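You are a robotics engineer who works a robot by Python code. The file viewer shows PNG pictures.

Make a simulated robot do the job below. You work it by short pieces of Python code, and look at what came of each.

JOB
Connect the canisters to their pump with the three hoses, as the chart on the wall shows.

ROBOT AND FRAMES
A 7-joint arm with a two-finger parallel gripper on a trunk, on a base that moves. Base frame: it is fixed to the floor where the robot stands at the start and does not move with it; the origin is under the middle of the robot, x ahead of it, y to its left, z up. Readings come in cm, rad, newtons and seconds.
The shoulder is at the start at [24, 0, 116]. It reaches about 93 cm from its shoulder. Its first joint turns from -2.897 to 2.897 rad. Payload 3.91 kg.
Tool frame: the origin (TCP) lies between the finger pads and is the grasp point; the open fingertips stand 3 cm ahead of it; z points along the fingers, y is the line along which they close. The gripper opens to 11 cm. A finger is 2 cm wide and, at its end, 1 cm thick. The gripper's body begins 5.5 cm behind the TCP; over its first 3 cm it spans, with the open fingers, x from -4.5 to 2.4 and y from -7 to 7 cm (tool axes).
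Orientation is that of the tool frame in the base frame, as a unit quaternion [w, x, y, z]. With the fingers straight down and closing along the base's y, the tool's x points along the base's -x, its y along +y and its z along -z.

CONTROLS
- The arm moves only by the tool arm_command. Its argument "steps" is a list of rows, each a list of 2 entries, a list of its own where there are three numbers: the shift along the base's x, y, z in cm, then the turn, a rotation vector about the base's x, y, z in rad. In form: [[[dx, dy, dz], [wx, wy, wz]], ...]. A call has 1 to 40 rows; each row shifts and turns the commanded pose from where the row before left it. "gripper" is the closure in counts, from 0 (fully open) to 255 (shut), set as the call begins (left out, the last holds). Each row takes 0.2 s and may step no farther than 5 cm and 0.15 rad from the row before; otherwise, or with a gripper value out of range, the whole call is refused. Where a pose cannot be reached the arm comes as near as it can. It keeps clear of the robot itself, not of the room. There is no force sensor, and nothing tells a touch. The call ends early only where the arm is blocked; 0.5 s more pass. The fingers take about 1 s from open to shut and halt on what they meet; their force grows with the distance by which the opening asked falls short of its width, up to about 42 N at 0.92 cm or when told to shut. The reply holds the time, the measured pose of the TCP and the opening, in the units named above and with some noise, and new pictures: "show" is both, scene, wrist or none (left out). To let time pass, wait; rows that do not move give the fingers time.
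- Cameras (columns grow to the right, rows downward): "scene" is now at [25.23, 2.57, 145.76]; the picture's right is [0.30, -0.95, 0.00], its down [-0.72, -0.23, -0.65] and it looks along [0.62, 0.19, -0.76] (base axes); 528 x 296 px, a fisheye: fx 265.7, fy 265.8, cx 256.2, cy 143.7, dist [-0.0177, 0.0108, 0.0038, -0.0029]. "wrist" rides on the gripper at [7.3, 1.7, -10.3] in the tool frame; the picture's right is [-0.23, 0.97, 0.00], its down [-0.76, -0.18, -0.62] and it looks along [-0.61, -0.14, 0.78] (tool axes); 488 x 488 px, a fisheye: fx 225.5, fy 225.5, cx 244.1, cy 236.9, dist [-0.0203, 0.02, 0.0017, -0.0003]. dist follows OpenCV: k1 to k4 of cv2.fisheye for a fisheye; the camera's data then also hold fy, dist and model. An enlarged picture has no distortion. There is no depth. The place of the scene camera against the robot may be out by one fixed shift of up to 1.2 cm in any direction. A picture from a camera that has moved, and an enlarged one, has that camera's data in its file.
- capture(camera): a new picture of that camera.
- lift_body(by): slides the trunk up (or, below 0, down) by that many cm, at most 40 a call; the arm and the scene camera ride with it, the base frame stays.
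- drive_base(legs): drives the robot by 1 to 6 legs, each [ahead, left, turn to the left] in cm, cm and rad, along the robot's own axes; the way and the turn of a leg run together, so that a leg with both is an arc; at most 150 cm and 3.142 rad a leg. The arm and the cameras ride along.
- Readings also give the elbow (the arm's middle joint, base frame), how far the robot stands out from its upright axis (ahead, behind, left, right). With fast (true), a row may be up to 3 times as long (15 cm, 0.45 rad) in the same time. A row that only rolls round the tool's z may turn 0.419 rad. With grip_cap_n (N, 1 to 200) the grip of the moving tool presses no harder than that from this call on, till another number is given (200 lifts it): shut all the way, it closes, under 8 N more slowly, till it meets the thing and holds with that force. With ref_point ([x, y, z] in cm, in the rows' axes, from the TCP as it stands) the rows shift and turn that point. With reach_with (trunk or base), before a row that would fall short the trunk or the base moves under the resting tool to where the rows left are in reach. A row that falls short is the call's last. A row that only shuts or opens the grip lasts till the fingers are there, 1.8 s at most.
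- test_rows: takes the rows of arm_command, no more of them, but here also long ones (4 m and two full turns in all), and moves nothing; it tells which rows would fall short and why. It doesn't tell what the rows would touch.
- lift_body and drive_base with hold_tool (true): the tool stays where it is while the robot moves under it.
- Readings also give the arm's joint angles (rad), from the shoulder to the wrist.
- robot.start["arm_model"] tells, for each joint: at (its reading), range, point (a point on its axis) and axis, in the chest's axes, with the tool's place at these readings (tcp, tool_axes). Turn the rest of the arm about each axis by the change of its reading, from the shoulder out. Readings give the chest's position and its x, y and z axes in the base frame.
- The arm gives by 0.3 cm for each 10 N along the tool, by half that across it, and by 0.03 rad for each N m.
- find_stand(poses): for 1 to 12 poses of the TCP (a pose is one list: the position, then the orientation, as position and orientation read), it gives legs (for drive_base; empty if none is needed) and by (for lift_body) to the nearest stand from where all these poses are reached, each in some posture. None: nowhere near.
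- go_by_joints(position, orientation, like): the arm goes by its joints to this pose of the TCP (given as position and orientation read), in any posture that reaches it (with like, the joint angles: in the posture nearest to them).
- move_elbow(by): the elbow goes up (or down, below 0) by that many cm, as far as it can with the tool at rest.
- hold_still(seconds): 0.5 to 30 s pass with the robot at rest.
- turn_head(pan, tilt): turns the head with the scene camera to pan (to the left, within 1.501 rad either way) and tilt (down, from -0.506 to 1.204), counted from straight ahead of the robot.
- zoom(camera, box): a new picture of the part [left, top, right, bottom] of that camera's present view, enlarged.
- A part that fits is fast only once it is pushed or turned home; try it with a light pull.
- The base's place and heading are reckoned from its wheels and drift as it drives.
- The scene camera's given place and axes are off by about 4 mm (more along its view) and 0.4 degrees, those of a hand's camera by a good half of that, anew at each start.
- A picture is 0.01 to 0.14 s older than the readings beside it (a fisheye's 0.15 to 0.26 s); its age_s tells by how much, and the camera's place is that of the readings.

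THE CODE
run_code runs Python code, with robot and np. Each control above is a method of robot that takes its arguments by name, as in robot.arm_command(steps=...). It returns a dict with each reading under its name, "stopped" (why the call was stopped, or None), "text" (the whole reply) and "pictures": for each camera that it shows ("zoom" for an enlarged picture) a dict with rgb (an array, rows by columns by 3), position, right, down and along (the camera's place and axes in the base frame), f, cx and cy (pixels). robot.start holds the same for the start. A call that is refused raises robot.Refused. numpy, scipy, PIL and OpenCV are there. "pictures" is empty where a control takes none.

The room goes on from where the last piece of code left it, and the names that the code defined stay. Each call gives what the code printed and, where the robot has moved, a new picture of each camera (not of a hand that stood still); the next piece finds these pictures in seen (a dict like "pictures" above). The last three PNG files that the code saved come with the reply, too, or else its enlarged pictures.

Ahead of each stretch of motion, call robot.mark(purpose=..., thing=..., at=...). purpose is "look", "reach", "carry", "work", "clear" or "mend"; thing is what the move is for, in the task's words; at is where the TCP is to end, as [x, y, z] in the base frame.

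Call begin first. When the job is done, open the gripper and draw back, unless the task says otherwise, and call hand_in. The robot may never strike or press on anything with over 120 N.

Request:
begin()

```text
The code runs in /workdir/runs/start0.
t: 0.0
position: [61.07, -18.88, 118.77]
orientation: [0.001, 0.0, 1.0, 0.0]
finger_gap: 11.02
joint angles: [1.471, 1.838, -1.129, 1.897, 1.981, -1.88, 0.553]
elbow: [30.5, -33.75, 126.68]
trunk travel left (down, up): [-67.5, 0.8]
robot x, y, heading: [-0.1, 0.08, 0.001]
stands out: [66.1, 34.0, 34.0, 41.0]
chest position: [13.88, 0.02, 115.99]
chest axes: [[1.0, 0.0, 0.0], [0.0, 1.0, 0.0], [0.0, 0.0, 1.0]]
head pan, tilt: [0.304, 0.86]
at 0 s; pictures: scene, wrist
```

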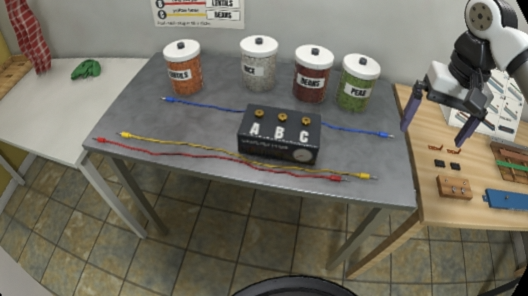

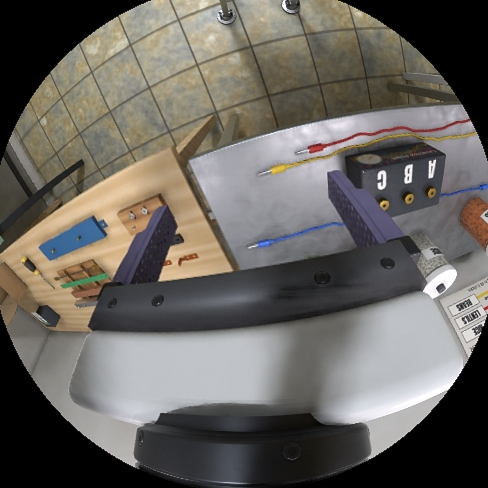

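```python
import json
from PIL import Image
print({k:v for k,v in robot.start.items() if k!='pictures'})
for k,v in robot.start['pictures'].items():
    print(k,{a:b for a,b in v.items() if a!='rgb'})
z=robot.zoom(camera='scene',box=[140,0,260,40])
print({a:b for a,b in z['pictures']['zoom'].items() if a!='rgb'})
z=robot.zoom(camera='scene',box=[150,20,400,130])
z=robot.zoom(camera='scene',box=[220,90,400,200])
```

```text
{'stopped': None, 'text': 't: 0.0\nposition: [61.07, -18.88, 118.77]\norientation: [0.001, 0.0, 1.0, 0.0]\nfinger_gap: 11.02\njoint angles: [1.471, 1.838, -1.129, 1.897, 1.981, -1.88, 0.553]\nelbow: [30.5, -33.75, 126.68]\ntrunk travel left (down, up): [-67.5, 0.8]\nrobot x, y, heading: [-0.1, 0.08, 0.001]\nstands out: [66.1, 34.0, 34.0, 41.0]\nchest position: [13.88, 0.02, 115.99]\nchest axes: [[1.0, 0.0, 0.0], [0.0, 1.0, 0.0], [0.0, 0.0, 1.0]]\nhead pan, tilt: [0.304, 0.86]', 't': 0.0, 'position': [61.07, -18.88, 118.77], 'orientation': [0.001, 0.0, 1.0, 0.0], 'finger_gap': 11.02, 'joint angles': [1.471, 1.838, -1.129, 1.897, 1.981, -1.88, 0.553], 'elbow': [30.5, -33.75, 126.68], 'trunk travel left (down, up)': [-67.5, 0.8], 'robot x, y, heading': [-0.1, 0.08, 0.001], 'stands out': [66.1, 34.0, 34.0, 41.0], 'chest position': [13.88, 0.02, 115.99], 'chest axes': [[1.0, 0.0, 0.0], [0.0, 1.0, 0.0], [0.0, 0.0, 1.0]], 'head pan, tilt': [0.304, 0.86], 'arm_model': {'at': [1.47061, 1.83696, -1.1301, 1.89665, 1.98165, -1.88007, 0.55327], 'range': [[-2.86234, 2.86234], [-1.15192, 2.16421], [-2.56563, 2.56563], [0.03491, 2.56563], [-2.86234, 2.86234], [-2.00713, 2.00713], [-3.00197, 3.00197]], 'point': [[10.0, 0.0, 10.0], [10.0, 0.0, 0.0], [11.04, -10.37, 2.84], [16.61, -33.84, 10.92], [27.28, -31.08, 15.79], [47.13, -18.87, 23.27], [47.14, -18.87, 16.27]], 'axis':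 [[0.0, 0.0, -1.0], [-0.995, -0.1, 0.0], [0.0965, -0.9599, 0.2631], [-0.4482, 0.1941, 0.8726], [0.8111, 0.4987, 0.3057], [0.5236, -0.852, 0.0008], [0.0017, 0.0001, -1.0]], 'slides': [False, False, False, False, False, False, False], 'tcp': [47.17, -18.87, 2.77], 'tool_axes': [[-1.0, 0.0022, -0.0017], [0.0022, 1.0, 0.0001], [0.0017, 0.0001, -1.0]]}}
scene {'position': array([ 25.23,   2.57, 145.76]), 'right': array([ 0.299 , -0.9542,  0.    ]), 'down': array([-0.724 , -0.2269, -0.6514]), 'along': array([ 0.6216,  0.1948, -0.7587]), 'f': 265.7, 'cx': 256.2, 'cy': 143.7, 'fy': 265.8, 'dist': array([-0.0177,  0.0108,  0.0038, -0.0029]), 'model': 'fisheye', 'age_s': 0.174}
wrist {'position': array([ 53.91, -17.09, 129.03]), 'right': array([2.282e-01, 9.736e-01, 7.000e-04]), 'down': array([ 0.7604, -0.1787,  0.6245]), 'along': array([ 0.6081, -0.142 , -0.7811]), 'f': 225.5, 'cx': 244.1, 'cy': 236.9, 'fy': 225.5, 'dist': array([-0.0203,  0.02  ,  0.0017, -0.0003]), 'model': 'fisheye', 'age_s': 0.199}
{'position': array([ 25.23,   2.57, 145.76]), 'right': array([ 0.299 , -0.9542,  0.    ]), 'down': array([-0.724 , -0.2269, -0.6514]), 'along': array([ 0.6216,  0.1948, -0.7587]), 'f': 968.9, 'cx': 512.5, 'cy': 780.4, 'age_s': 0.174}
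at 0 s; pictures: 002_zoom.png, 003_zoom.png, 004_zoom.png
```

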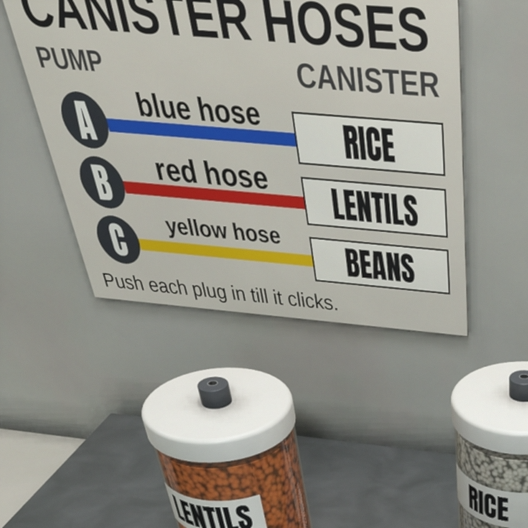

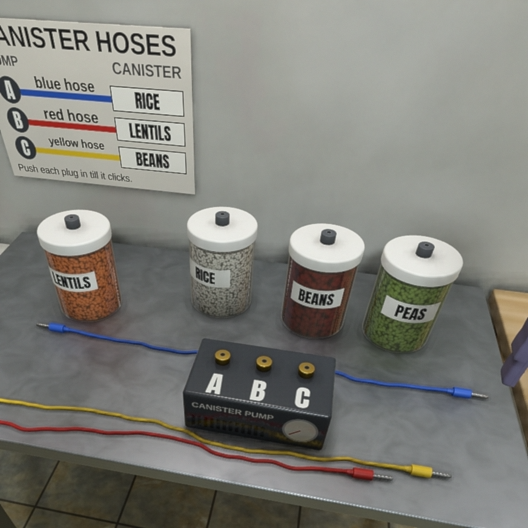

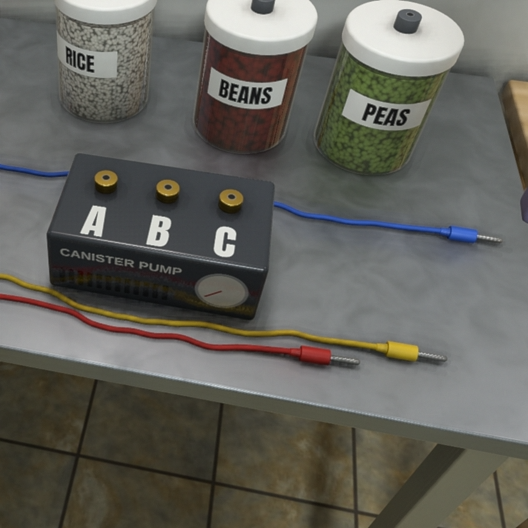

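```python
Z={}
def zm(name,cam,box):
    z=robot.zoom(camera=cam,box=box)['pictures']['zoom']
    Z[name]=z
    print(name,z['rgb'].shape,{a:(np.round(b,4).tolist() if hasattr(b,'shape') else b) for a,b in z.items() if a!='rgb'})
    return z
zm('s_ryR','scene',[310,145,390,215])
zm('s_ryL','scene',[80,100,160,170])
zm('s_pump','scene',[240,90,325,170])
```

```text
s_ryR (528, 528, 3) {'position': [25.23, 2.57, 145.76], 'right': [0.299, -0.9542, 0.0], 'down': [-0.724, -0.2269, -0.6514], 'along': [0.6216, 0.1948, -0.7587], 'f': 1450.7, 'cx': -298.5, 'cy': 40.1, 'age_s': 0.174}
s_ryL (528, 528, 3) {'position': [25.23, 2.57, 145.76], 'right': [0.299, -0.9542, 0.0], 'down': [-0.724, -0.2269, -0.6514], 'along': [0.6216, 0.1948, -0.7587], 'f': 1267.4, 'cx': 1009.1, 'cy': 314.0, 'age_s': 0.174}
s_pump (528, 528, 3) {'position': [25.23, 2.57, 145.76], 'right': [0.299, -0.9542, 0.0], 'down': [-0.724, -0.2269, -0.6514], 'along': [0.6216, 0.1948, -0.7587], 'f': 1595.1, 'cx': 98.7, 'cy': 350.1, 'age_s': 0.174}
at 0 s; pictures: 005_zoom.png, 006_zoom.png, 007_zoom.png
```

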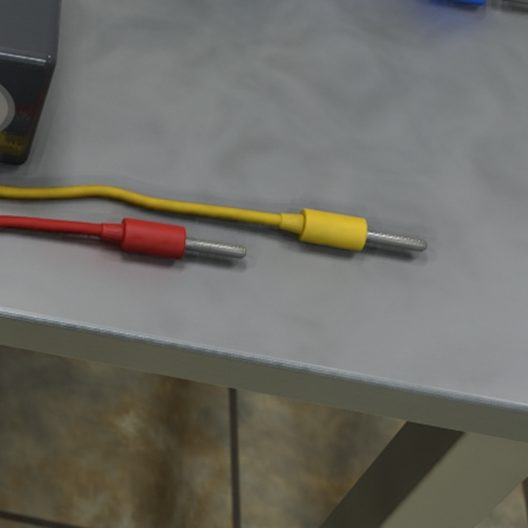

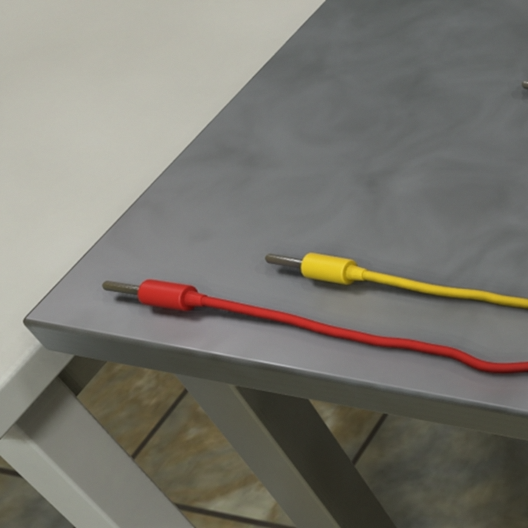

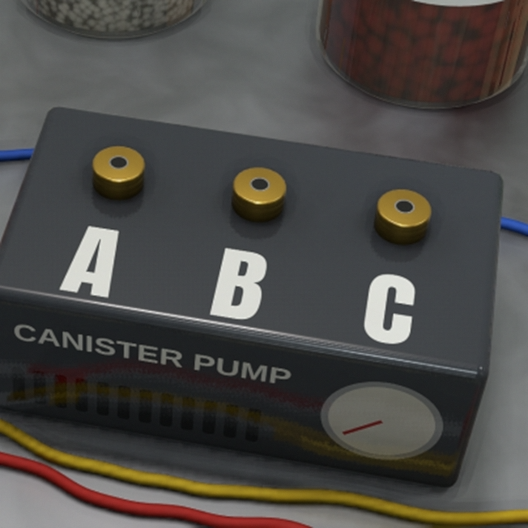

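```python
zm('s_bR','scene',[345,100,415,170])
zm('s_bL','scene',[140,35,220,115])
zm('s_lids','scene',[240,20,330,100])
```

```text
s_bR (528, 528, 3) {'position': [25.23, 2.57, 145.76], 'right': [0.299, -0.9542, 0.0], 'down': [-0.724, -0.2269, -0.6514], 'along': [0.6216, 0.1948, -0.7587], 'f': 1533.6, 'cx': -534.3, 'cy': 322.7, 'age_s': 0.174}
s_bL (528, 528, 3) {'position': [25.23, 2.57, 145.76], 'right': [0.299, -0.9542, 0.0], 'down': [-0.724, -0.2269, -0.6514], 'along': [0.6216, 0.1948, -0.7587], 'f': 1450.7, 'cx': 727.6, 'cy': 683.0, 'age_s': 0.174}
s_lids (528, 528, 3) {'position': [25.23, 2.57, 145.76], 'right': [0.299, -0.9542, 0.0], 'down': [-0.724, -0.2269, -0.6514], 'along': [0.6216, 0.1948, -0.7587], 'f': 1403.3, 'cx': 92.3, 'cy': 745.2, 'age_s': 0.174}
at 0 s; pictures: 008_zoom.png, 009_zoom.png, 010_zoom.png
```

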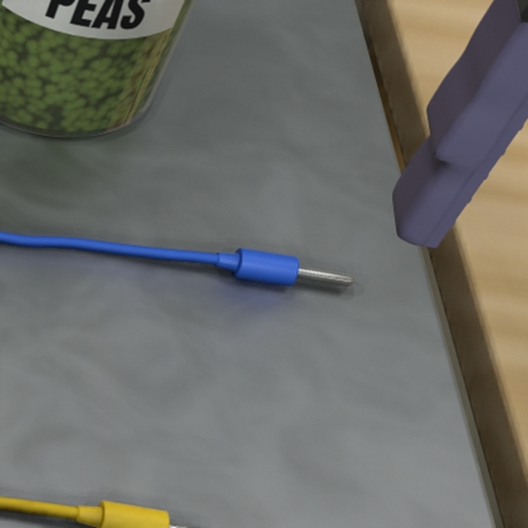

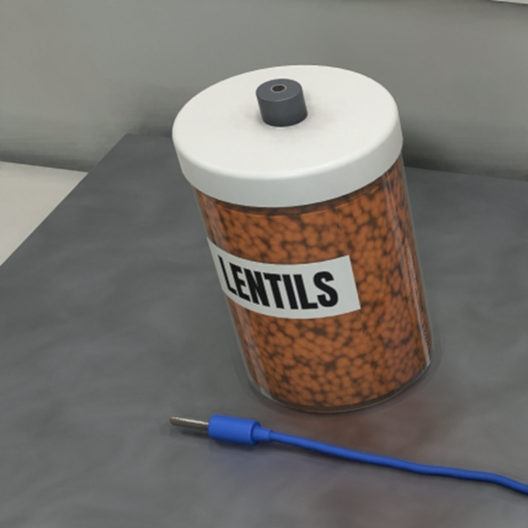

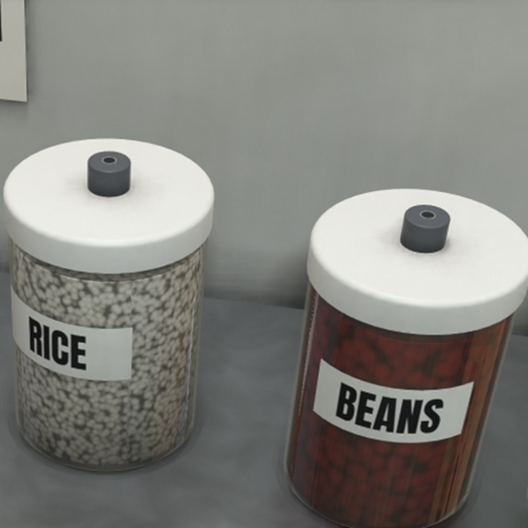

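```python
zm('w_R','wrist',[245,120,335,210])
zm('w_pump','wrist',[350,140,450,230])
zm('w_bR','wrist',[225,205,305,285])
```

```text
w_R (488, 488, 3) {'position': [53.91, -17.09, 129.03], 'right': [0.2282, 0.9736, 0.0007], 'down': [0.7604, -0.1787, 0.6245], 'along': [0.6081, -0.142, -0.7811], 'f': 990.3, 'cx': 6.1, 'cy': 606.4, 'age_s': 0.199}
w_pump (488, 488, 3) {'position': [53.91, -17.09, 129.03], 'right': [0.2282, 0.9736, 0.0007], 'down': [0.7604, -0.1787, 0.6245], 'along': [0.6081, -0.142, -0.7811], 'f': 528.8, 'cx': -269.8, 'cy': 430.8, 'age_s': 0.199}
w_bR (488, 488, 3) {'position': [53.91, -17.09, 129.03], 'right': [0.2282, 0.9736, 0.0007], 'down': [0.7604, -0.1787, 0.6245], 'along': [0.6081, -0.142, -0.7811], 'f': 1324.5, 'cx': 114.3, 'cy': 193.2, 'age_s': 0.199}
at 0 s; pictures: 011_zoom.png, 012_zoom.png, 013_zoom.png
```

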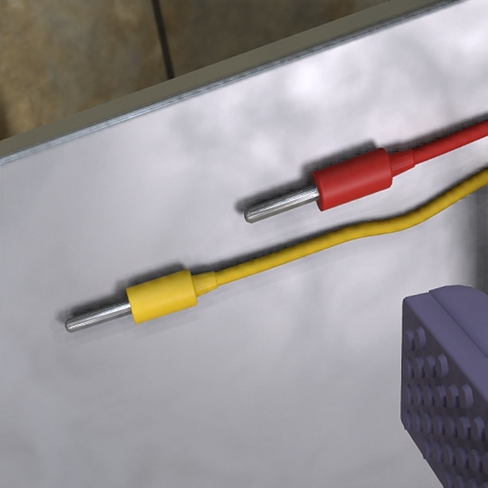

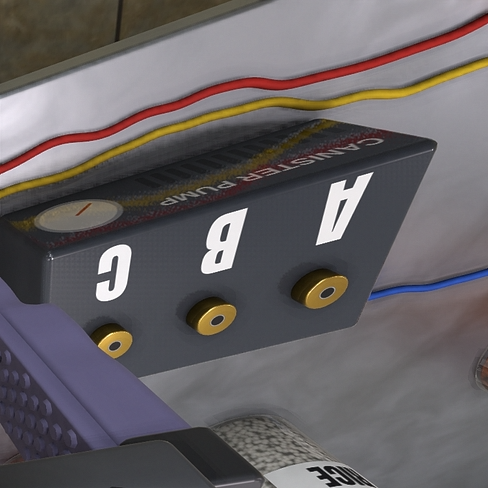

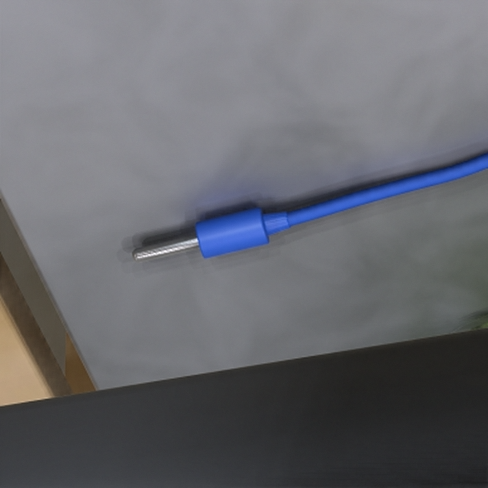

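```python
import cv2
from scipy.spatial.transform import Rotation as Rot
from scipy.optimize import least_squares
np.set_printoptions(precision=3,suppress=True,linewidth=150)
def ray(p,u,v):
    if p.get('model')=='fisheye':
        K=np.array([[p['f'],0,p['cx']],[0,p['fy'],p['cy']],[0,0,1.]])
        x,y=cv2.fisheye.undistortPoints(np.array([[[u,v]]],float),K,np.array(p['dist'],float))[0,0]
    else:
        x,y=(u-p['cx'])/p['f'],(v-p['cy'])/p['f']
    d=x*np.array(p['right'])+y*np.array(p['down'])+np.array(p['along'])
    return np.array(p['position'],float),d/np.linalg.norm(d)
def proj(p,X):
    X=np.atleast_2d(np.array(X,float))-p['position']
    c=np.stack([X@p['right'],X@p['down'],X@p['along']],1)
    if p.get('model')=='fisheye':
        r=np.hypot(c[:,0],c[:,1]);th=np.arctan2(r,c[:,2]);k=p['dist']
        td=th*(1+k[0]*th**2+k[1]*th**4+k[2]*th**6+k[3]*th**8)
        o=np.stack([p['cx']+p['f']*td*c[:,0]/r,p['cy']+p['fy']*td*c[:,1]/r],1)
    else:
        o=np.stack([p['cx']+p['f']*c[:,0]/c[:,2],p['cy']+p['f']*c[:,1]/c[:,2]],1)
    return o.squeeze()
def tri(*obs):
    A=np.zeros((3,3));b=np.zeros(3);rs=[]
    for p,u,v in obs:
        o,d=ray(p,u,v);M=np.eye(3)-np.outer(d,d);A+=M;b+=M@o;rs.append((o,M))
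    X=np.linalg.solve(A,b)
    return X,[round(float(np.linalg.norm(M@(X-o))),2) for o,M in rs]
def onz(p,u,v,z):
    o,d=ray(p,u,v);return o+d*(z-o[2])/d[2]
print('Ytip',tri((Z['s_ryR'],427,245),(Z['w_R'],66,327)))
print('Yfront',tri((Z['s_ryR'],365,235),(Z['w_R'],131,305)))
print('Yback',tri((Z['s_ryR'],302,224),(Z['w_R'],194,287)))
print('Rtip',tri((Z['s_ryR'],246,253),(Z['w_R'],245,217)))
print('Rfront',tri((Z['s_ryR'],184,243),(Z['w_R'],317,192)))
print('Btip',tri((Z['s_bR'],352,282),(Z['w_bR'],133,256)))
print('Bfront',tri((Z['s_bR'],297,272),(Z['w_bR'],199,241)))
print('A',tri((Z['s_pump'],118.5,162.5),(Z['w_pump'],326.5,292.5)))
print('B',tri((Z['s_pump'],260,184.5),(Z['w_pump'],217,320)))
print('C',tri((Z['s_pump'],404.5,206.5),(Z['w_pump'],114.5,346)))
```

```text
Ytip (array([ 71.311, -18.746,  87.525]), [0.34, 0.34])
Yfront (array([ 70.827, -15.849,  87.817]), [0.37, 0.37])
Yback (array([ 70.788, -13.085,  87.532]), [0.34, 0.34])
Rtip (array([ 68.445, -10.692,  87.337]), [0.32, 0.32])
Rfront (array([68.054, -7.824, 87.48 ]), [0.33, 0.33])
Btip (array([ 89.022, -24.693,  87.928]), [0.27, 0.27])
Bfront (array([ 88.371, -21.831,  88.451]), [0.28, 0.28])
A (array([77.134, 17.893, 96.03 ]), [0.08, 0.08])
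B (array([77.545, 11.36 , 96.17 ]), [0.11, 0.11])
C (array([78.002,  4.9  , 96.282]), [0.13, 0.13])
at 0 s; pictures: none, as the robot has not moved
```

```python
zp=87.6
for n,k,pts in [('red L','s_ryL',[(103,286),(140,292),(189,298)]),('yel L','s_ryL',[(266,259),(303,265),(350,272)]),('blue L','s_bL',[(170,421),(210,427),(256,433)]),
                ('red R','s_ryR',[(246,253),(184,243),(123,235)]),('yel R','s_ryR',[(427,245),(365,235),(302,224)]),('blue R','s_bR',[(352,282),(297,272),(238,263)])]:
    P=np.array([onz(Z[k],u,v,zp) for u,v in pts]);print(n,P.round(2).tolist(),np.linalg.norm(np.diff(P,axis=0),axis=1), np.degrees(np.arctan2(*(P[0]-P[2])[[1,0]])))
S0=robot.start['pictures']['scene']
for n,(u,v) in dict(FL=(82,144),FR=(416,207),BL=(158,53),BR=(394,84)).items(): print(n,onz(S0,u,v,86.8))
# canisters: bottom front edge, and socket rays
print('lentil bottom front',onz(Z['s_bL'],335,413,86.8))
print('rice bottom front',onz(Z['s_lids'],103,472,86.8))
print('beans bottom front',onz(Z['s_pump'],420,108,86.8))
for z in (102,104,106,108):
    print(z,onz(Z['s_bL'],278,88,z),onz(Z['s_lids'],108.5,160,z),onz(Z['s_lids'],427.5,214.5,z))
print('pump corners',[onz(Z['s_pump'],u,v,95).round(1) for u,v in [(52,107),(502,175),(487,368)]], onz(Z['s_pump'],455,487,86.8))
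Image.fromarray(S0['rgb']).resize((1584,888),Image.LANCZOS).save('s0.png')
```

```text
red L [[58.35, 71.49, 87.6], [58.62, 68.95, 87.6], [59.12, 65.74, 87.6]] [2.551 3.253] 97.61577763265137
yel L [[63.27, 63.41, 87.6], [63.53, 60.86, 87.6], [63.9, 57.69, 87.6]] [2.563 3.197] 96.30806924060386
blue L [[83.06, 57.24, 87.6], [83.29, 54.55, 87.6], [83.64, 51.52, 87.6]] [2.701 3.042] 95.73539606745761
red R [[67.95, -10.82, 87.6], [67.65, -7.99, 87.6], [67.24, -5.19, 87.6]] [2.844 2.829] -82.73840062808875
yel R [[70.96, -18.93, 87.6], [70.67, -16.13, 87.6], [70.41, -13.26, 87.6]] [2.812 2.885] -84.51971469888387
blue R [[89.05, -24.94, 87.6], [88.95, -22.28, 87.6], [88.7, -19.39, 87.6]] [2.66  2.898] -86.39926398136073
FL [55.422 75.059 86.8  ]
FR [ 64.717 -31.49   86.8  ]
BL [113.663  79.054  86.8  ]
BR [122.578 -27.836  86.8  ]
lentil bottom front [87.702 48.378 86.8  ]
rice bottom front [96.595 24.189 86.8  ]
beans bottom front [95.974  5.879 86.8  ]
102 [ 98.757  54.526 102.   ] [108.515  27.584 102.   ] [107.806   7.07  102.   ]
104 [ 95.396  52.151 104.   ] [104.708  26.44  104.   ] [104.032   6.864 104.   ]
106 [ 92.036  49.777 106.   ] [100.902  25.297 106.   ] [100.258   6.658 106.   ]
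108 [ 88.675  47.402 108.   ] [ 97.096  24.154 108.   ] [ 96.484   6.453 108.   ]
pump corners [array([80.9, 22.4, 95. ]), array([82.6,  1. , 95. ]), array([70.7, -0.1, 95. ])] [70.557 -0.167 86.8  ]
at 0 s; pictures: s0.png
```

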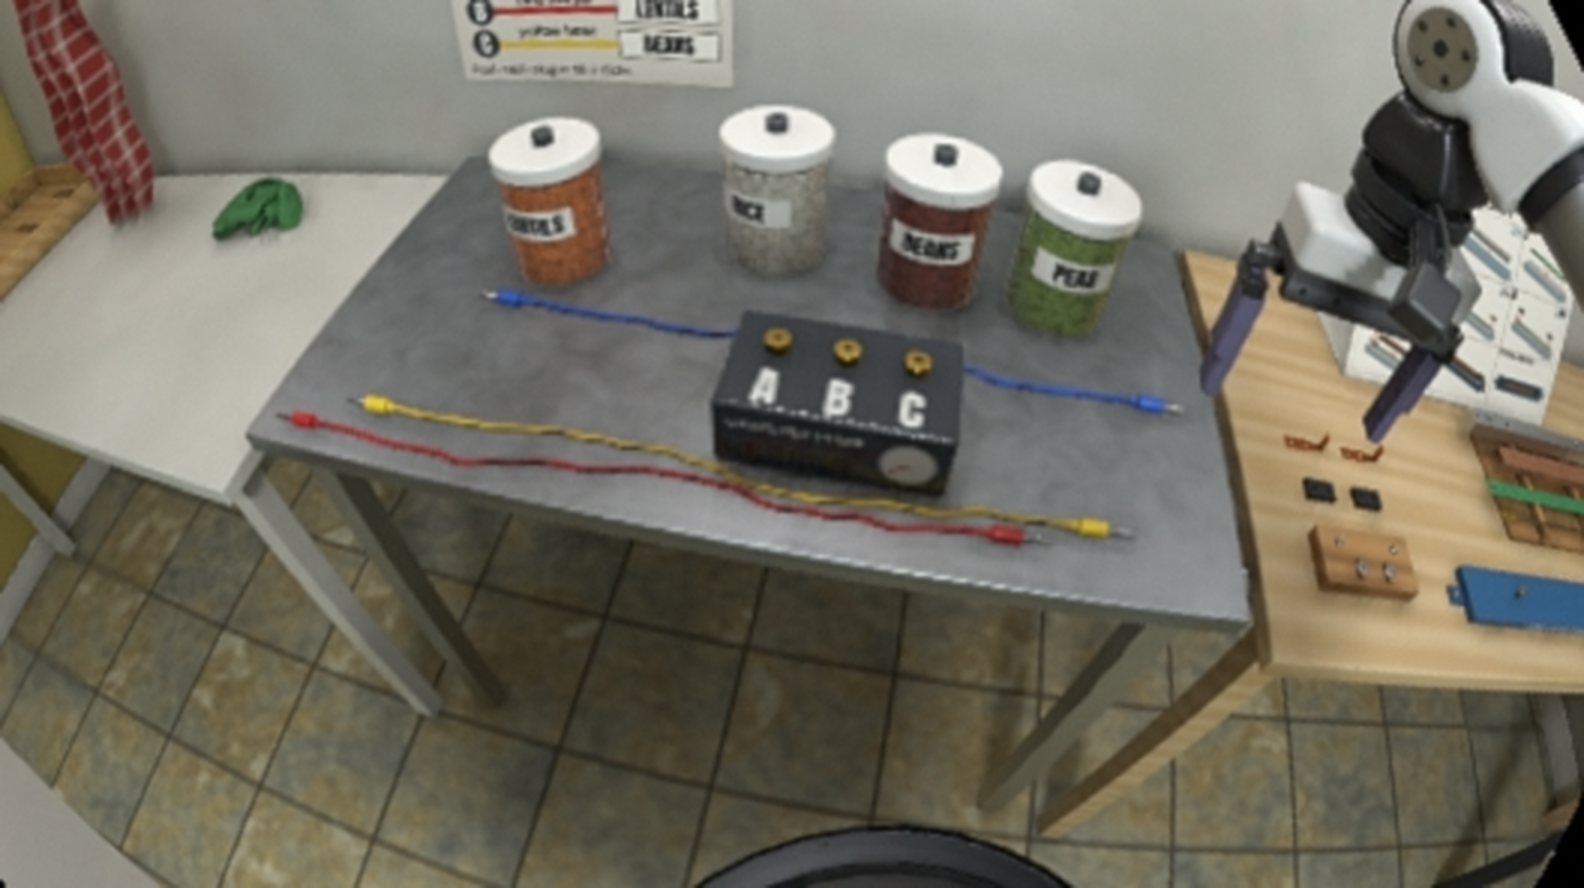

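```python
zm('s_hand','scene',[392,0,528,150])
zm('s_mid','scene',[190,120,300,200])
zm('s_peas','scene',[320,40,410,130])
```

```text
s_hand (528, 528, 3) {'position': [25.23, 2.57, 145.76], 'right': [0.299, -0.9542, 0.0], 'down': [-0.724, -0.2269, -0.6514], 'along': [0.6216, 0.1948, -0.7587], 'f': 241.9, 'cx': 9.1, 'cy': 518.5, 'age_s': 0.174}
s_mid (528, 528, 3) {'position': [25.23, 2.57, 145.76], 'right': [0.299, -0.9542, 0.0], 'down': [-0.724, -0.2269, -0.6514], 'along': [0.6216, 0.1948, -0.7587], 'f': 1233.9, 'cx': 319.0, 'cy': 184.3, 'age_s': 0.174}
s_peas (528, 528, 3) {'position': [25.23, 2.57, 145.76], 'right': [0.299, -0.9542, 0.0], 'down': [-0.724, -0.2269, -0.6514], 'along': [0.6216, 0.1948, -0.7587], 'f': 1158.0, 'cx': -284.4, 'cy': 567.9, 'age_s': 0.174}
at 0 s; pictures: 014_zoom.png, 015_zoom.png, 016_zoom.png
```

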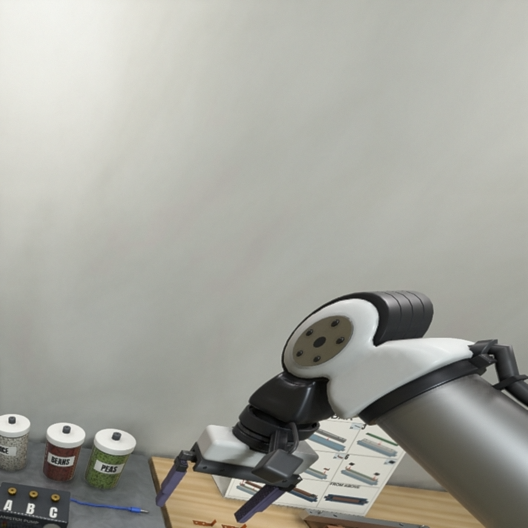

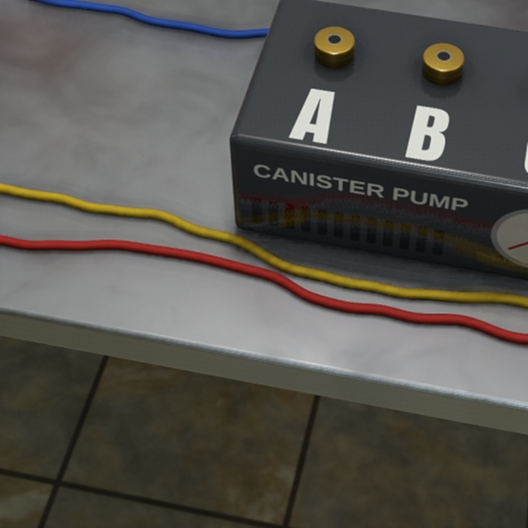

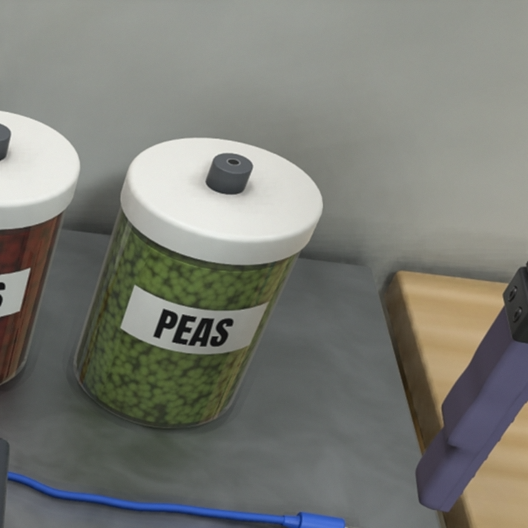

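```python
zm('s_hand2','scene',[398,55,498,150])
from PIL import ImageDraw
def draw(p,pts_list,name,scale=2):
    im=Image.fromarray(p['rgb']).resize((p['rgb'].shape[1]*scale,p['rgb'].shape[0]*scale),Image.BICUBIC);d=ImageDraw.Draw(im)
    for pts,col in pts_list:
        uv=(np.atleast_2d(proj(p,pts))+0.5)*scale
        if len(uv)==1: 
            u,v=uv[0];d.ellipse([u-3,v-3,u+3,v+3],outline=col)
        else: d.line([tuple(a) for a in uv],fill=col,width=1)
    im.save(name)
def circ(c,r,n=60):
    t=np.linspace(0,2*np.pi,n);return np.array(c)+r*np.stack([np.cos(t),np.sin(t),0*t],1)
def Rq(q): return Rot.from_quat([q[1],q[2],q[3],q[0]]).as_matrix()
def qR(R):
    x,y,z,w=Rot.from_matrix(R).as_quat();return [w,x,y,z]
p0=np.array(robot.start['position']);R0=Rq(robot.start['orientation'])
def boxl(x,y,z):
    o=[(0,0,0),(1,0,0),(1,1,0),(0,1,0),(0,0,0),(0,0,1),(1,0,1),(1,0,0),(1,0,1),(1,1,1),(1,1,0),(1,1,1),(0,1,1),(0,1,0),(0,1,1),(0,0,1)]
    return np.array([[x[a],y[b],z[c]] for a,b,c in o],float)
T=lambda P:p0+np.atleast_2d(P)@R0.T
draw(Z['s_hand2'],[(T(boxl((-4.5,2.4),(-7,7),(-8.5,-5.5))),'red'),(T(boxl((-1,1),(5.5,6.5),(-5.5,3))),'lime'),(T(boxl((-1,1),(-6.5,-5.5),(-5.5,3))),'lime'),(T([7.3,1.7,-10.3]),'cyan')],'h.png')
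# canister fits: socket-top pixel, bottom rim pixels
def fitcan(k,hole,bot,lid,zt=86.8):
    p=Z[k]
    def res(x):
        c=onz(p,*hole,x[0]);r=[np.linalg.norm(onz(p,u,v,zt)[:2]-c[:2])-x[1] for u,v in bot]
        r+=[np.linalg.norm(onz(p,u,v,x[2])[:2]-c[:2])-x[3] for u,v in lid]
        return r
    s=least_squares(res,[105,5.6,103.5,6]);return onz(p,*hole,s.x[0]),s.x,s.fun
print(fitcan('s_peas',(233,161.5),[(74,378),(90,408),(125,426),(160,431),(200,426),(232,406)],[(127,180),(160,147),(205,138),(270,150),(310,180),(322,205),(290,236),(240,242),(170,228)]))
print(fitcan('s_bL',(278,88),[(250,382),(280,405),(335,414),(385,402),(420,378),(436,350)],[(173,135),(200,92),(250,70),(310,65),(370,80),(396,110),(370,150),(300,177),(220,176)]))
```

```text
s_hand2 (528, 528, 3) {'position': [25.23, 2.57, 145.76], 'right': [0.299, -0.9542, 0.0], 'down': [-0.724, -0.2269, -0.6514], 'along': [0.6216, 0.1948, -0.7587], 'f': 667.1, 'cx': -396.6, 'cy': 422.0, 'age_s': 0.174}
(array([102.074,  -8.996, 105.4  ]), array([105.4  ,   6.044, 103.466,   6.368]), array([-0.011,  0.332,  0.139, -0.214, -0.334,  0.089, -0.071, -0.349,  0.138,  0.36 , -0.142, -0.102, -0.147, -0.035,  0.348]))
(array([ 93.418,  50.753, 105.178]), array([105.178,   6.197, 103.305,   6.488]), array([ 0.102,  0.   ,  0.094, -0.005, -0.141, -0.049, -0.156,  0.051,  0.27 ,  0.029, -0.267, -0.165, -0.053,  0.138,  0.154]))
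at 0 s; pictures: h.png
```

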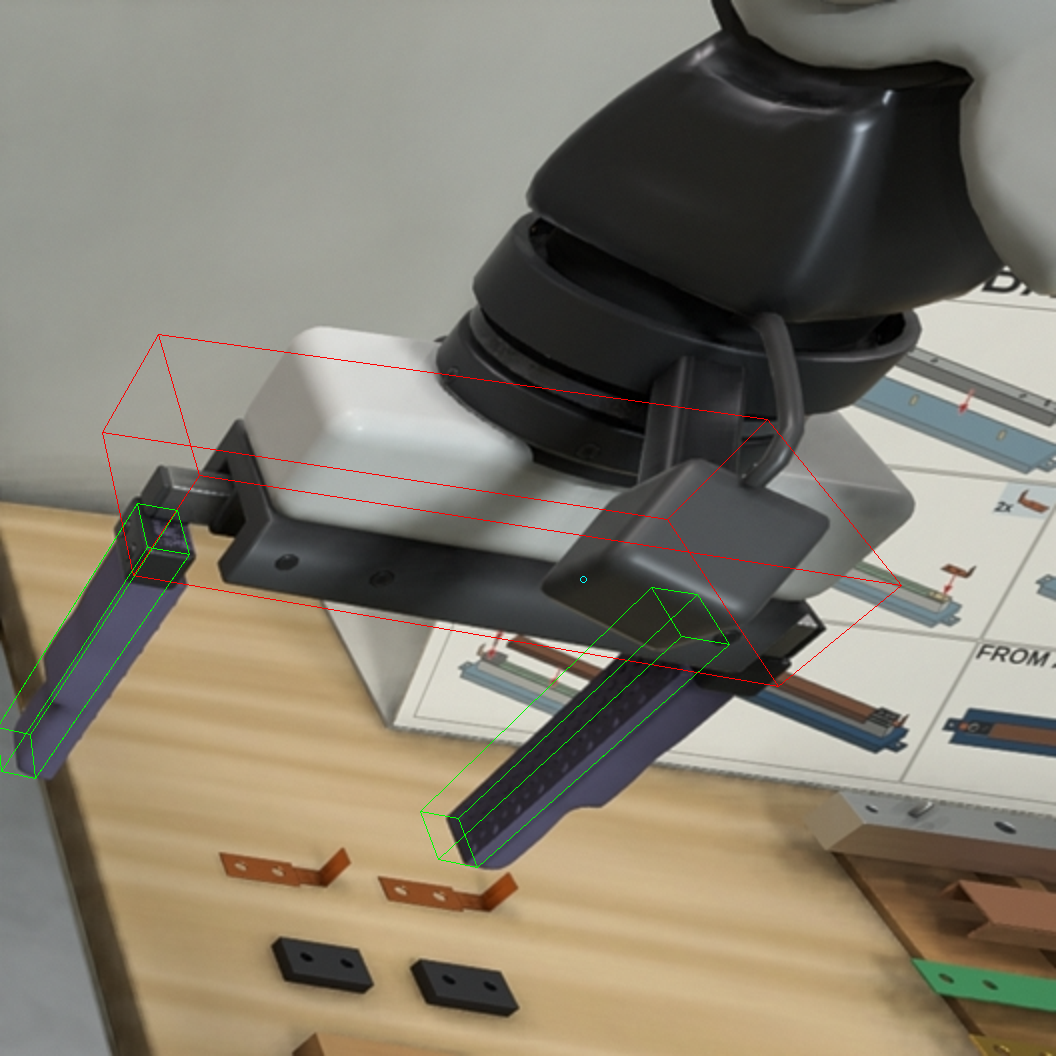

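```python
AM=robot.start['arm_model']
AT=np.array(AM['at']);RNG=np.array(AM['range']);PT=np.array(AM['point']);AX=np.array(AM['axis']);AX/=np.linalg.norm(AX,axis=1)[:,None]
TCP0=np.array(AM['tcp']);TA=np.array(AM['tool_axes']).T
def fk(q,pts=False):
    R=np.eye(3);t=np.zeros(3);P=[];A=[]
    for i in range(7):
        P.append(R@PT[i]+t);A.append(R@AX[i])
        Ri=Rot.from_rotvec(AX[i]*(q[i]-AT[i])).as_matrix()
        t=R@(PT[i]-Ri@PT[i])+t;R=R@Ri
    if pts: return R@TCP0+t,R@TA,np.array(P),np.array(A)
    return R@TCP0+t,R@TA
def ik(p,R,q0,w=0.02,wm=0.0):
    mid=RNG.mean(1);half=(RNG[:,1]-RNG[:,0])/2
    def res(q):
        a,B=fk(q);return np.r_[(a-p),20*Rot.from_matrix(B@R.T).as_rotvec(),w*(q-q0),wm*((q-mid)/half)**3]
    s=least_squares(res,np.clip(q0,RNG[:,0]+1e-3,RNG[:,1]-1e-3),bounds=(RNG[:,0],RNG[:,1]))
    return s.x,np.linalg.norm(s.fun[:6])
Zv=np.array([0,0,1.])
def Rgrasp(yaw,al,roll=0):
    p=np.array([np.cos(np.radians(yaw)),np.sin(np.radians(yaw)),0]);a=np.radians(al)
    z=np.sin(a)*p-np.cos(a)*Zv;x=np.cos(a)*p+np.sin(a)*Zv
    return Rot.from_rotvec(p*np.radians(roll)).as_matrix()@np.stack([x,np.cross(z,x),z],1)
def Rins(psi,al):
    h=np.array([np.cos(np.radians(psi)),np.sin(np.radians(psi)),0]);a=np.radians(al)
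    z=np.cos(a)*h-np.sin(a)*Zv;x=-np.sin(a)*h-np.cos(a)*Zv
    return np.stack([x,np.cross(z,x),z],1)
def interp(p0,R0,p1,R1,n):
    rv=Rot.from_matrix(R1@R0.T).as_rotvec()
    return [(p0+(p1-p0)*s,Rot.from_rotvec(rv*s).as_matrix()@R0) for s in np.linspace(0,1,n+1)[1:]]
al=33
G=lambda c,yaw:(np.array(c)-Rgrasp(yaw,al)@np.array([-0.4,0,2.65]),Rgrasp(yaw,al))
I=lambda c,psi:(np.array(c)+[0,0,1.9]-Rins(psi,al)@np.array([-0.4,0,2.65]),Rins(psi,al))
seq=[('bR',G([88.8,-20.8,87.6],-86)),('A',I([77.1,17.9,96.1],40)),('bL',G([84.5,40,87.6],96)),('rice',I([102,25.6,105.3],20)),
     ('yR',G([70.5,-14.7,87.6],-84)),('C',I([78,4.9,96.1],30)),('rR',G([66,-6.6,87.6],-83)),('B',I([77.5,11.4,96.1],10)),('rL',G([58.9,67.3,87.6],97)),('len',I([93.4,50.8,105.3],0)),('yL',G([63.7,59,87.6],96)),('beans',I([101.7,6.7,105.3],10))]
for base in [(0,20),(10,20),(0,35),(10,32)]:
    ch=np.array([13.98+base[0],base[1],116.]);q=AT.copy();pp,RR=fk(q);pp=pp+ch;print(base)
    for n,(p,R) in seq:
        worst=0
        for a,B in interp(pp+[0,0,8],RR,p+[0,0,8],R,8)+[(p,R)]:
            q,e=ik(a-ch,B,q,0.15,0.25);worst=max(worst,e)
        P=fk(q,True)[2]+ch
        print('  ',n,q.round(2),'err',round(e,2),round(worst,2),'marg',np.minimum(q-RNG[:,0],RNG[:,1]-q).min().round(2),'elb',P[3].round(0),'wr',P[5].round(0));pp,RR=p,R
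```

```text
(0, 20)
   bR [ 0.74  1.44 -1.57  0.63  0.92 -1.39 -1.66] err 0.0 0.0 marg 0.6 elb [ 53.  -1. 111.] wr [ 88.  -9. 107.]
   A [ 1.43  1.02 -1.41  2.12  1.28 -0.98 -0.15] err 0.0 0.0 marg 0.44 elb [ 32. -10.  98.] wr [ 62.   5. 110.]
   bL [ 0.48  1.27 -1.38  1.23  1.71 -1.32  2.12] err 0.0 0.0 marg 0.69 elb [ 56.   7. 106.] wr [ 86.  28. 107.]
   rice [ 0.64  1.31 -1.14  1.4   0.93 -0.97  0.32] err 0.0 0.0 marg 0.86 elb [ 54.   1. 108.] wr [ 84.  19. 119.]
   yR [ 1.33  1.59 -1.81  1.76  1.   -1.55 -1.17] err 0.0 0.0 marg 0.46 elb [ 36. -14. 116.] wr [ 69.  -3. 107.]
   C [ 1.56  1.02 -1.35  1.99  1.37 -1.   -0.27] err 0.0 0.0 marg 0.57 elb [ 28. -11.  98.] wr [ 61.  -5. 110.]
   rR [ 1.32  1.66 -1.87  2.03  1.05 -1.61 -0.92] err 0.0 0.0 marg 0.4 elb [ 36. -14. 118.] wr [ 65.   6. 107.]
   B [ 1.5   1.06 -1.51  2.27  0.71 -1.06  0.56] err 0.0 0.0 marg 0.29 elb [ 30. -11.  99.] wr [ 58.   8. 110.]
   rL [ 0.    0.83 -1.09  1.76  1.   -1.49  2.86] err 0.0 0.01 marg 0.14 elb [52. 23. 93.] wr [ 60.  55. 107.]
   len [ 0.16  1.49 -1.39  1.45  0.52 -1.42  1.27] err 0.0 0.0 marg 0.59 elb [ 60.  18. 114.] wr [ 74.  51. 119.]
   yL [ 0.32  1.03 -1.36  1.82  1.25 -1.33  2.83] err 0.0 0.0 marg 0.17 elb [55. 13. 98.] wr [ 65.  47. 107.]
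   beans [ 0.87  1.31 -1.13  1.34  1.02 -0.94  0.19] err 0.0 0.0 marg 0.85 elb [ 49.  -5. 108.] wr [ 82.   3. 119.]
(10, 20)
   bR [ 1.13  1.51 -1.72  1.29  0.97 -1.49 -1.4 ] err 0.0 0.0 marg 0.52 elb [ 52. -11. 113.] wr [ 88.  -9. 107.]
   A [ 1.73  1.03 -1.57  2.41  1.29 -0.98 -0.11] err 0.0 0.0 marg 0.15 elb [ 32. -11.  98.] wr [ 62.   5. 110.]
   bL [ 0.71  1.27 -1.52  1.69  1.66 -1.22  2.37] err 0.0 0.0 marg 0.63 elb [ 62.   0. 105.] wr [ 86.  28. 107.]
   rice [ 0.88  1.31 -1.27  1.82  0.88 -1.05  0.57] err 0.0 0.0 marg 0.74 elb [ 59.  -5. 108.] wr [ 84.  19. 119.]
   yR [ 1.58  1.62 -1.84  2.07  0.96 -1.56 -1.1 ] err 0.0 0.0 marg 0.45 elb [ 37. -16. 117.] wr [ 69.  -3. 107.]
   C [ 1.89  1.   -1.47  2.26  1.43 -1.03 -0.29] err 0.0 0.0 marg 0.31 elb [ 28. -10.  97.] wr [ 61.  -5. 110.]
   rR [ 1.56  1.69 -1.9   2.33  0.98 -1.62 -0.85] err 0.0 0.0 marg 0.23 elb [ 38. -16. 119.] wr [ 65.   6. 107.]
   B [ 1.81  1.1  -1.66  2.55  0.71 -1.05  0.58] err 0.01 0.1 marg 0.01 elb [ 30. -12.  99.] wr [ 58.   8. 110.]
   rL [-0.34  0.46 -0.7   2.    0.63 -1.78  2.83] err 0.0 2.03 marg 0.17 elb [51. 28. 85.] wr [ 60.  55. 107.]
   len [ 0.24  1.6  -1.51  1.79  0.62 -1.59  1.52] err 0.0 0.01 marg 0.42 elb [ 70.  15. 117.] wr [ 74.  51. 119.]
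   yL [ 0.2   0.56 -1.1   2.1   0.87 -1.72  2.85] err 0.0 0.01 marg 0.16 elb [55. 19. 86.] wr [ 65.  47. 107.]
   beans [ 1.15  1.29 -1.23  1.76  1.   -1.    0.38] err 0.0 0.0 marg 0.81 elb [ 51. -10. 107.] wr [ 82.   3. 119.]
(0, 35)
   bR [ 0.7   1.43 -1.4   0.2   0.85 -1.04 -2.01] err 4.15 4.15 marg 0.16 elb [ 53.  15. 111.] wr [ 83.  -6. 107.]
   A [ 1.54  1.01 -1.27  1.86  1.6  -1.12 -0.59] err 0.0 1.81 marg 0.7 elb [28.  4. 98.] wr [ 62.   5. 110.]
   bL [ 0.73  1.3  -1.43  1.23  1.81 -1.4   1.91] err 0.0 0.0 marg 0.6 elb [ 52.  14. 107.] wr [ 86.  28. 107.]
   rice [ 0.82  1.28 -1.06  1.29  1.16 -0.96 -0.05] err 0.0 0.0 marg 0.88 elb [ 50.  12. 107.] wr [ 84.  19. 119.]
   yR [ 1.4   1.47 -1.68  1.41  0.91 -1.42 -1.57] err 0.0 0.0 marg 0.59 elb [ 33.   0. 112.] wr [ 69.  -3. 107.]
   C [ 1.56  1.04 -1.17  1.62  1.64 -1.14 -0.7 ] err 0.0 0.0 marg 0.86 elb [28.  3. 99.] wr [ 61.  -5. 110.]
   rR [ 1.51  1.54 -1.77  1.78  0.93 -1.49 -1.34] err 0.0 0.0 marg 0.51 elb [ 30.  -1. 114.] wr [ 65.   6. 107.]
   B [ 1.66  1.   -1.35  2.03  1.08 -0.99  0.04] err 0.0 0.0 marg 0.53 elb [25.  4. 97.] wr [ 58.   8. 110.]
   rL [ 0.57  1.05 -1.51  2.08  1.28 -1.31  2.88] err 0.0 0.01 marg 0.12 elb [52. 21. 98.] wr [ 60.  55. 107.]
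   len [ 0.54  1.46 -1.39  1.72  0.58 -1.35  1.18] err 0.0 0.0 marg 0.66 elb [ 57.  20. 113.] wr [ 74.  51. 119.]
   yL [ 0.78  1.21 -1.59  2.04  1.49 -1.19  2.68] err 0.0 0.0 marg 0.32 elb [ 50.  14. 103.] wr [ 65.  47. 107.]
   beans [ 0.9   1.33 -0.97  1.    1.27 -0.95 -0.29] err 0.0 0.0 marg 0.84 elb [ 48.   9. 109.] wr [ 82.   3. 119.]
(10, 32)
   bR [ 1.09  1.43 -1.58  0.89  0.9  -1.34 -1.75] err 0.0 0.0 marg 0.66 elb [ 54.   2. 111.] wr [ 88.  -9. 107.]
   A [ 1.86  0.99 -1.43  2.19  1.61 -1.11 -0.51] err 0.0 0.0 marg 0.37 elb [29.  2. 97.] wr [ 62.   5. 110.]
   bL [ 0.95  1.3  -1.55  1.7   1.77 -1.29  2.15] err 0.0 0.0 marg 0.72 elb [ 57.   6. 106.] wr [ 86.  28. 107.]
   rice [ 1.07  1.27 -1.21  1.76  1.08 -1.    0.26] err 0.0 0.0 marg 0.81 elb [ 54.   3. 106.] wr [ 84.  19. 119.]
   yR [ 1.68  1.52 -1.76  1.81  0.9  -1.45 -1.45] err 0.0 0.0 marg 0.56 elb [ 34.  -4. 114.] wr [ 69.  -3. 107.]
   C [ 1.88  0.99 -1.31  1.95  1.65 -1.16 -0.63] err 0.0 0.0 marg 0.61 elb [28.  2. 97.] wr [ 61.  -5. 110.]
   rR [ 1.76  1.59 -1.83  2.12  0.89 -1.52 -1.24] err 0.0 0.0 marg 0.44 elb [ 31.  -4. 116.] wr [ 65.   6. 107.]
   B [ 1.98  0.99 -1.51  2.34  1.09 -1.01  0.08] err 0.0 0.0 marg 0.22 elb [25.  3. 96.] wr [ 58.   8. 110.]
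   rL [ 0.34  0.41 -1.19  2.29  0.81 -1.83  2.82] err 0.0 1.25 marg 0.17 elb [50. 30. 84.] wr [ 60.  55. 107.]
   len [ 0.57  1.57 -1.48  2.02  0.62 -1.52  1.44] err 0.0 0.01 marg 0.48 elb [ 66.  16. 116.] wr [ 74.  51. 119.]
   yL [ 0.79  0.82 -1.53  2.31  1.16 -1.52  2.86] err 0.0 0.02 marg 0.14 elb [55. 16. 92.] wr [ 65.  47. 107.]
   beans [ 1.22  1.26 -1.14  1.55  1.21 -0.98  0.01] err 0.0 0.0 marg 0.9 elb [ 49.   0. 106.] wr [ 82.   3. 119.]
at 0 s; pictures: none, as the robot has not moved
```

```python
for uv in [(0,246),(25,272),(52,295)]:
    print(uv,[onz(S0,*uv,z).round(0) for z in (0,40,75,90)])
zm('s_ll','scene',[0,200,110,296])
zm('w_f1','wrist',[310,155,400,245])
zm('w_f2','wrist',[110,195,200,285])
```

```text
(0, 246) [array([-14., 198.,   0.]), array([ -3., 144.,  40.]), array([ 6., 97., 75.]), array([10., 77., 90.])]
(25, 272) [array([-14., 157.,   0.]), array([ -3., 115.,  40.]), array([ 6., 77., 75.]), array([10., 62., 90.])]
(52, 295) [array([-13., 125.,   0.]), array([-2., 91., 40.]), array([ 7., 62., 75.]), array([11., 49., 90.])]
s_ll (528, 528, 3) {'position': [25.23, 2.57, 145.76], 'right': [0.299, -0.9542, 0.0], 'down': [-0.724, -0.2269, -0.6514], 'along': [0.6216, 0.1948, -0.7587], 'f': 277.5, 'cx': 595.0, 'cy': -67.3, 'age_s': 0.174}
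w_f1 (488, 488, 3) {'position': [53.91, -17.09, 129.03], 'right': [0.2282, 0.9736, 0.0007], 'down': [0.7604, -0.1787, 0.6245], 'along': [0.6081, -0.142, -0.7811], 'f': 838.8, 'cx': -253.3, 'cy': 420.3, 'age_s': 0.199}
w_f2 (488, 488, 3) {'position': [53.91, -17.09, 129.03], 'right': [0.2282, 0.9736, 0.0007], 'down': [0.7604, -0.1787, 0.6245], 'along': [0.6081, -0.142, -0.7811], 'f': 986.9, 'cx': 683.7, 'cy': 227.5, 'age_s': 0.199}
at 0 s; pictures: 018_zoom.png, 019_zoom.png, 020_zoom.png
```

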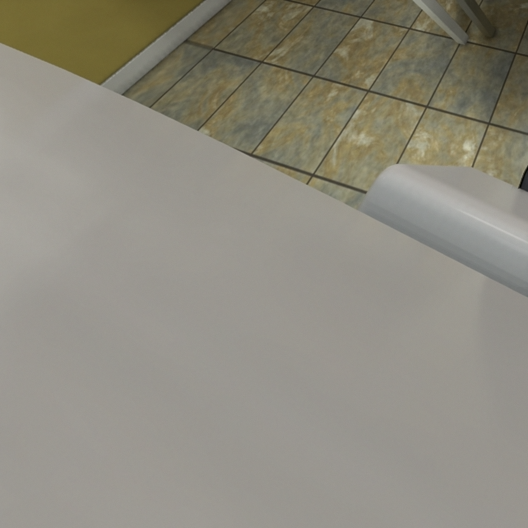

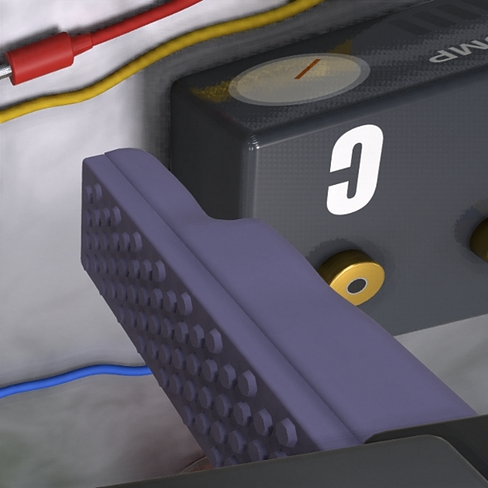

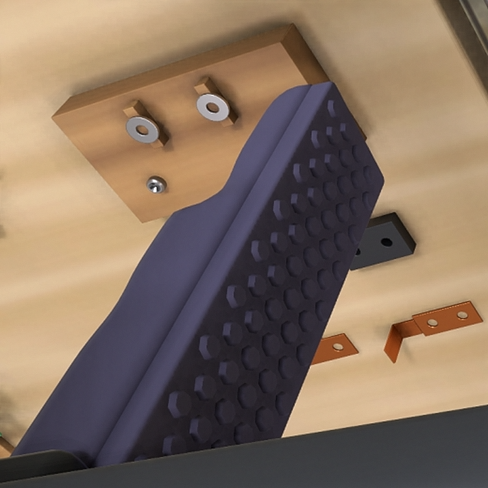

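```python
def toolcam(p,pos,R):
    o=dict(p);o['position']=R.T@(np.array(p['position'])-pos)
    for k in ('right','down','along'):o[k]=R.T@np.array(p[k])
    return o
def ony(p,u,v,y):
    o,d=ray(p,u,v);return o+d*(y-o[1])/d[1]
c1=toolcam(Z['w_f1'],p0,R0);c2=toolcam(Z['w_f2'],p0,R0)
print(c1['position'],c1['right'],c1['down'],c1['along'])
for y in (5.5,5.65): print(ony(c1,83,158,y),ony(c1,81,262,y),ony(c1,322,448,y),ony(c1,215,467,y))
for y in (-5.5,-5.65): print(ony(c2,333,82,y),ony(c2,384,180,y),ony(c2,134,460,y),ony(c2,281,438,y))
hs=toolcam(Z['s_hand2'],p0,R0)
print('scene tips',tri((hs,448/2,821/2),(c2,384,180)),tri((hs,466/2,862/2),(c2,333,82)))
```

```text
[  7.139   1.79  -10.274] [-0.228  0.974 -0.   ] [-0.762 -0.179 -0.623] [-0.607 -0.142  0.782]
[1.532 5.5   1.64 ] [-0.204  5.5    1.659] [ 1.514  5.5   -4.839] [-0.215  5.5   -3.193]
[1.305 5.65  2.122] [-0.501  5.65   2.141] [ 1.287  5.65  -4.619] [-0.513  5.65  -2.906]
[ 0.615 -5.5    3.532] [-1.366 -5.5    3.528] [ 0.527 -5.5   -3.895] [-1.394 -5.5   -2.073]
[ 0.481 -5.65   3.816] [-1.541 -5.65   3.812] [ 0.391 -5.65  -3.763] [-1.57  -5.65  -1.905]
scene tips (array([-0.66 , -5.521,  2.758]), [0.48, 0.48]) (array([ 1.195, -5.472,  2.665]), [0.45, 0.45])
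at 0 s; pictures: none, as the robot has not moved
```

```python
robot.mark(purpose='reach',thing='blue hose',at=[62,2,118.8])
r=robot.drive_base(legs=[[2,21,0]]);print(r['text'])
r=robot.turn_head(pan=0.0,tilt=0.82);print(r['text'])
S1=r['pictures']['scene']
print({a:b for a,b in S1.items() if a!='rgb'})
```

```text
t: 2.4
position: [63.1, 2.04, 118.6]
orientation: [0.0, 0.003, 1.0, 0.001]
finger_gap: 11.02
joint angles: [1.471, 1.838, -1.131, 1.897, 1.981, -1.88, 0.553]
elbow: [32.55, -12.65, 127.18]
trunk travel left (down, up): [-67.5, 0.8]
robot x, y, heading: [1.89, 20.85, -0.002]
stands out: [66.1, 34.0, 34.0, 41.1]
chest position: [15.99, 21.07, 116.06]
chest axes: [[1.0, -0.0022, 0.0001], [0.0022, 1.0, 0.0005], [-0.0001, -0.0005, 1.0]]
head pan, tilt: [0.304, 0.86]
t: 3.6
position: [63.17, 2.01, 118.6]
orientation: [0.0, 0.002, 1.0, 0.001]
finger_gap: 11.02
joint angles: [1.471, 1.838, -1.129, 1.897, 1.981, -1.88, 0.553]
elbow: [32.55, -12.65, 127.18]
trunk travel left (down, up): [-67.5, 0.8]
robot x, y, heading: [1.9, 20.89, -0.002]
stands out: [66.1, 34.0, 34.0, 41.0]
chest position: [16.21, 21.11, 116.06]
chest axes: [[1.0, -0.0021, 0.0], [0.0021, 1.0, 0.0], [0.0, 0.0, 1.0]]
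head pan, tilt: [0.0, 0.819]
{'position': array([ 27.9 ,  21.09, 146.14]), 'right': array([-0.002, -1.   ,  0.   ]), 'down': array([-0.73 ,  0.002, -0.683]), 'along': array([ 0.683, -0.001, -0.73 ]), 'f': 265.7, 'cx': 256.2, 'cy': 143.7, 'fy': 265.8, 'dist': array([-0.018,  0.011,  0.004, -0.003]), 'model': 'fisheye', 'age_s': 0.183}
at 4 s; pictures: scene, wrist
```

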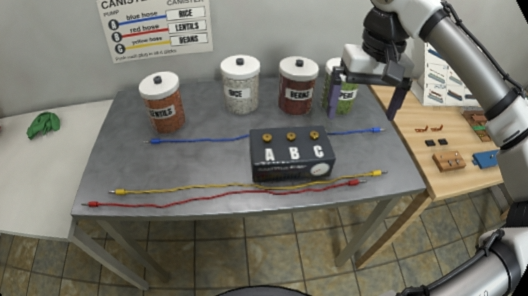

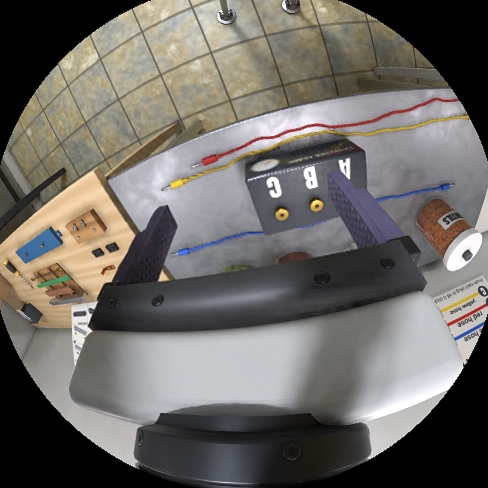

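```python
for i in range(3):
    c=robot.capture(camera='wrist');print(c['position'],c['orientation'],c['pictures']['wrist']['position'],c['pictures']['wrist']['along'])
zm('w1_pump','wrist',[260,165,340,245])
zm('w1_bR','wrist',[160,215,230,285])
zm('w1_R','wrist',[150,135,230,215])
```

```text
Traceback (most recent call last):
  File "code13", line 3, in <module>
    c=robot.capture(camera='wrist');print(c['position'],c['orientation'],c['pictures']['wrist']['position'],c['pictures']['wrist']['along'])
                                          ~^^^^^^^^^^^^
KeyError: 'position'
at 4 s; pictures: none, as the robot has not moved
```

```python
zm('s1_pump','scene',[250,105,335,190])
zm('s1_R','scene',[325,115,405,195])
zm('s1_lids','scene',[225,30,315,120])
```

```text
s1_pump (528, 528, 3) {'position': [27.9, 21.09, 146.14], 'right': [-0.0021, -1.0, 0.0], 'down': [-0.7302, 0.0015, -0.6832], 'along': [0.6832, -0.0014, -0.7302], 'f': 1583.3, 'cx': 37.6, 'cy': 239.6, 'age_s': 0.183}
s1_R (528, 528, 3) {'position': [27.9, 21.09, 146.14], 'right': [-0.0021, -1.0, 0.0], 'down': [-0.7302, 0.0015, -0.6832], 'along': [0.6832, -0.0014, -0.7302], 'f': 1410.6, 'cx': -374.9, 'cy': 194.0, 'age_s': 0.183}
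s1_lids (528, 528, 3) {'position': [27.9, 21.09, 146.14], 'right': [-0.0021, -1.0, 0.0], 'down': [-0.7302, 0.0015, -0.6832], 'along': [0.6832, -0.0014, -0.7302], 'f': 1401.4, 'cx': 183.5, 'cy': 653.3, 'age_s': 0.183}
at 4 s; pictures: 025_zoom.png, 026_zoom.png, 027_zoom.png
```

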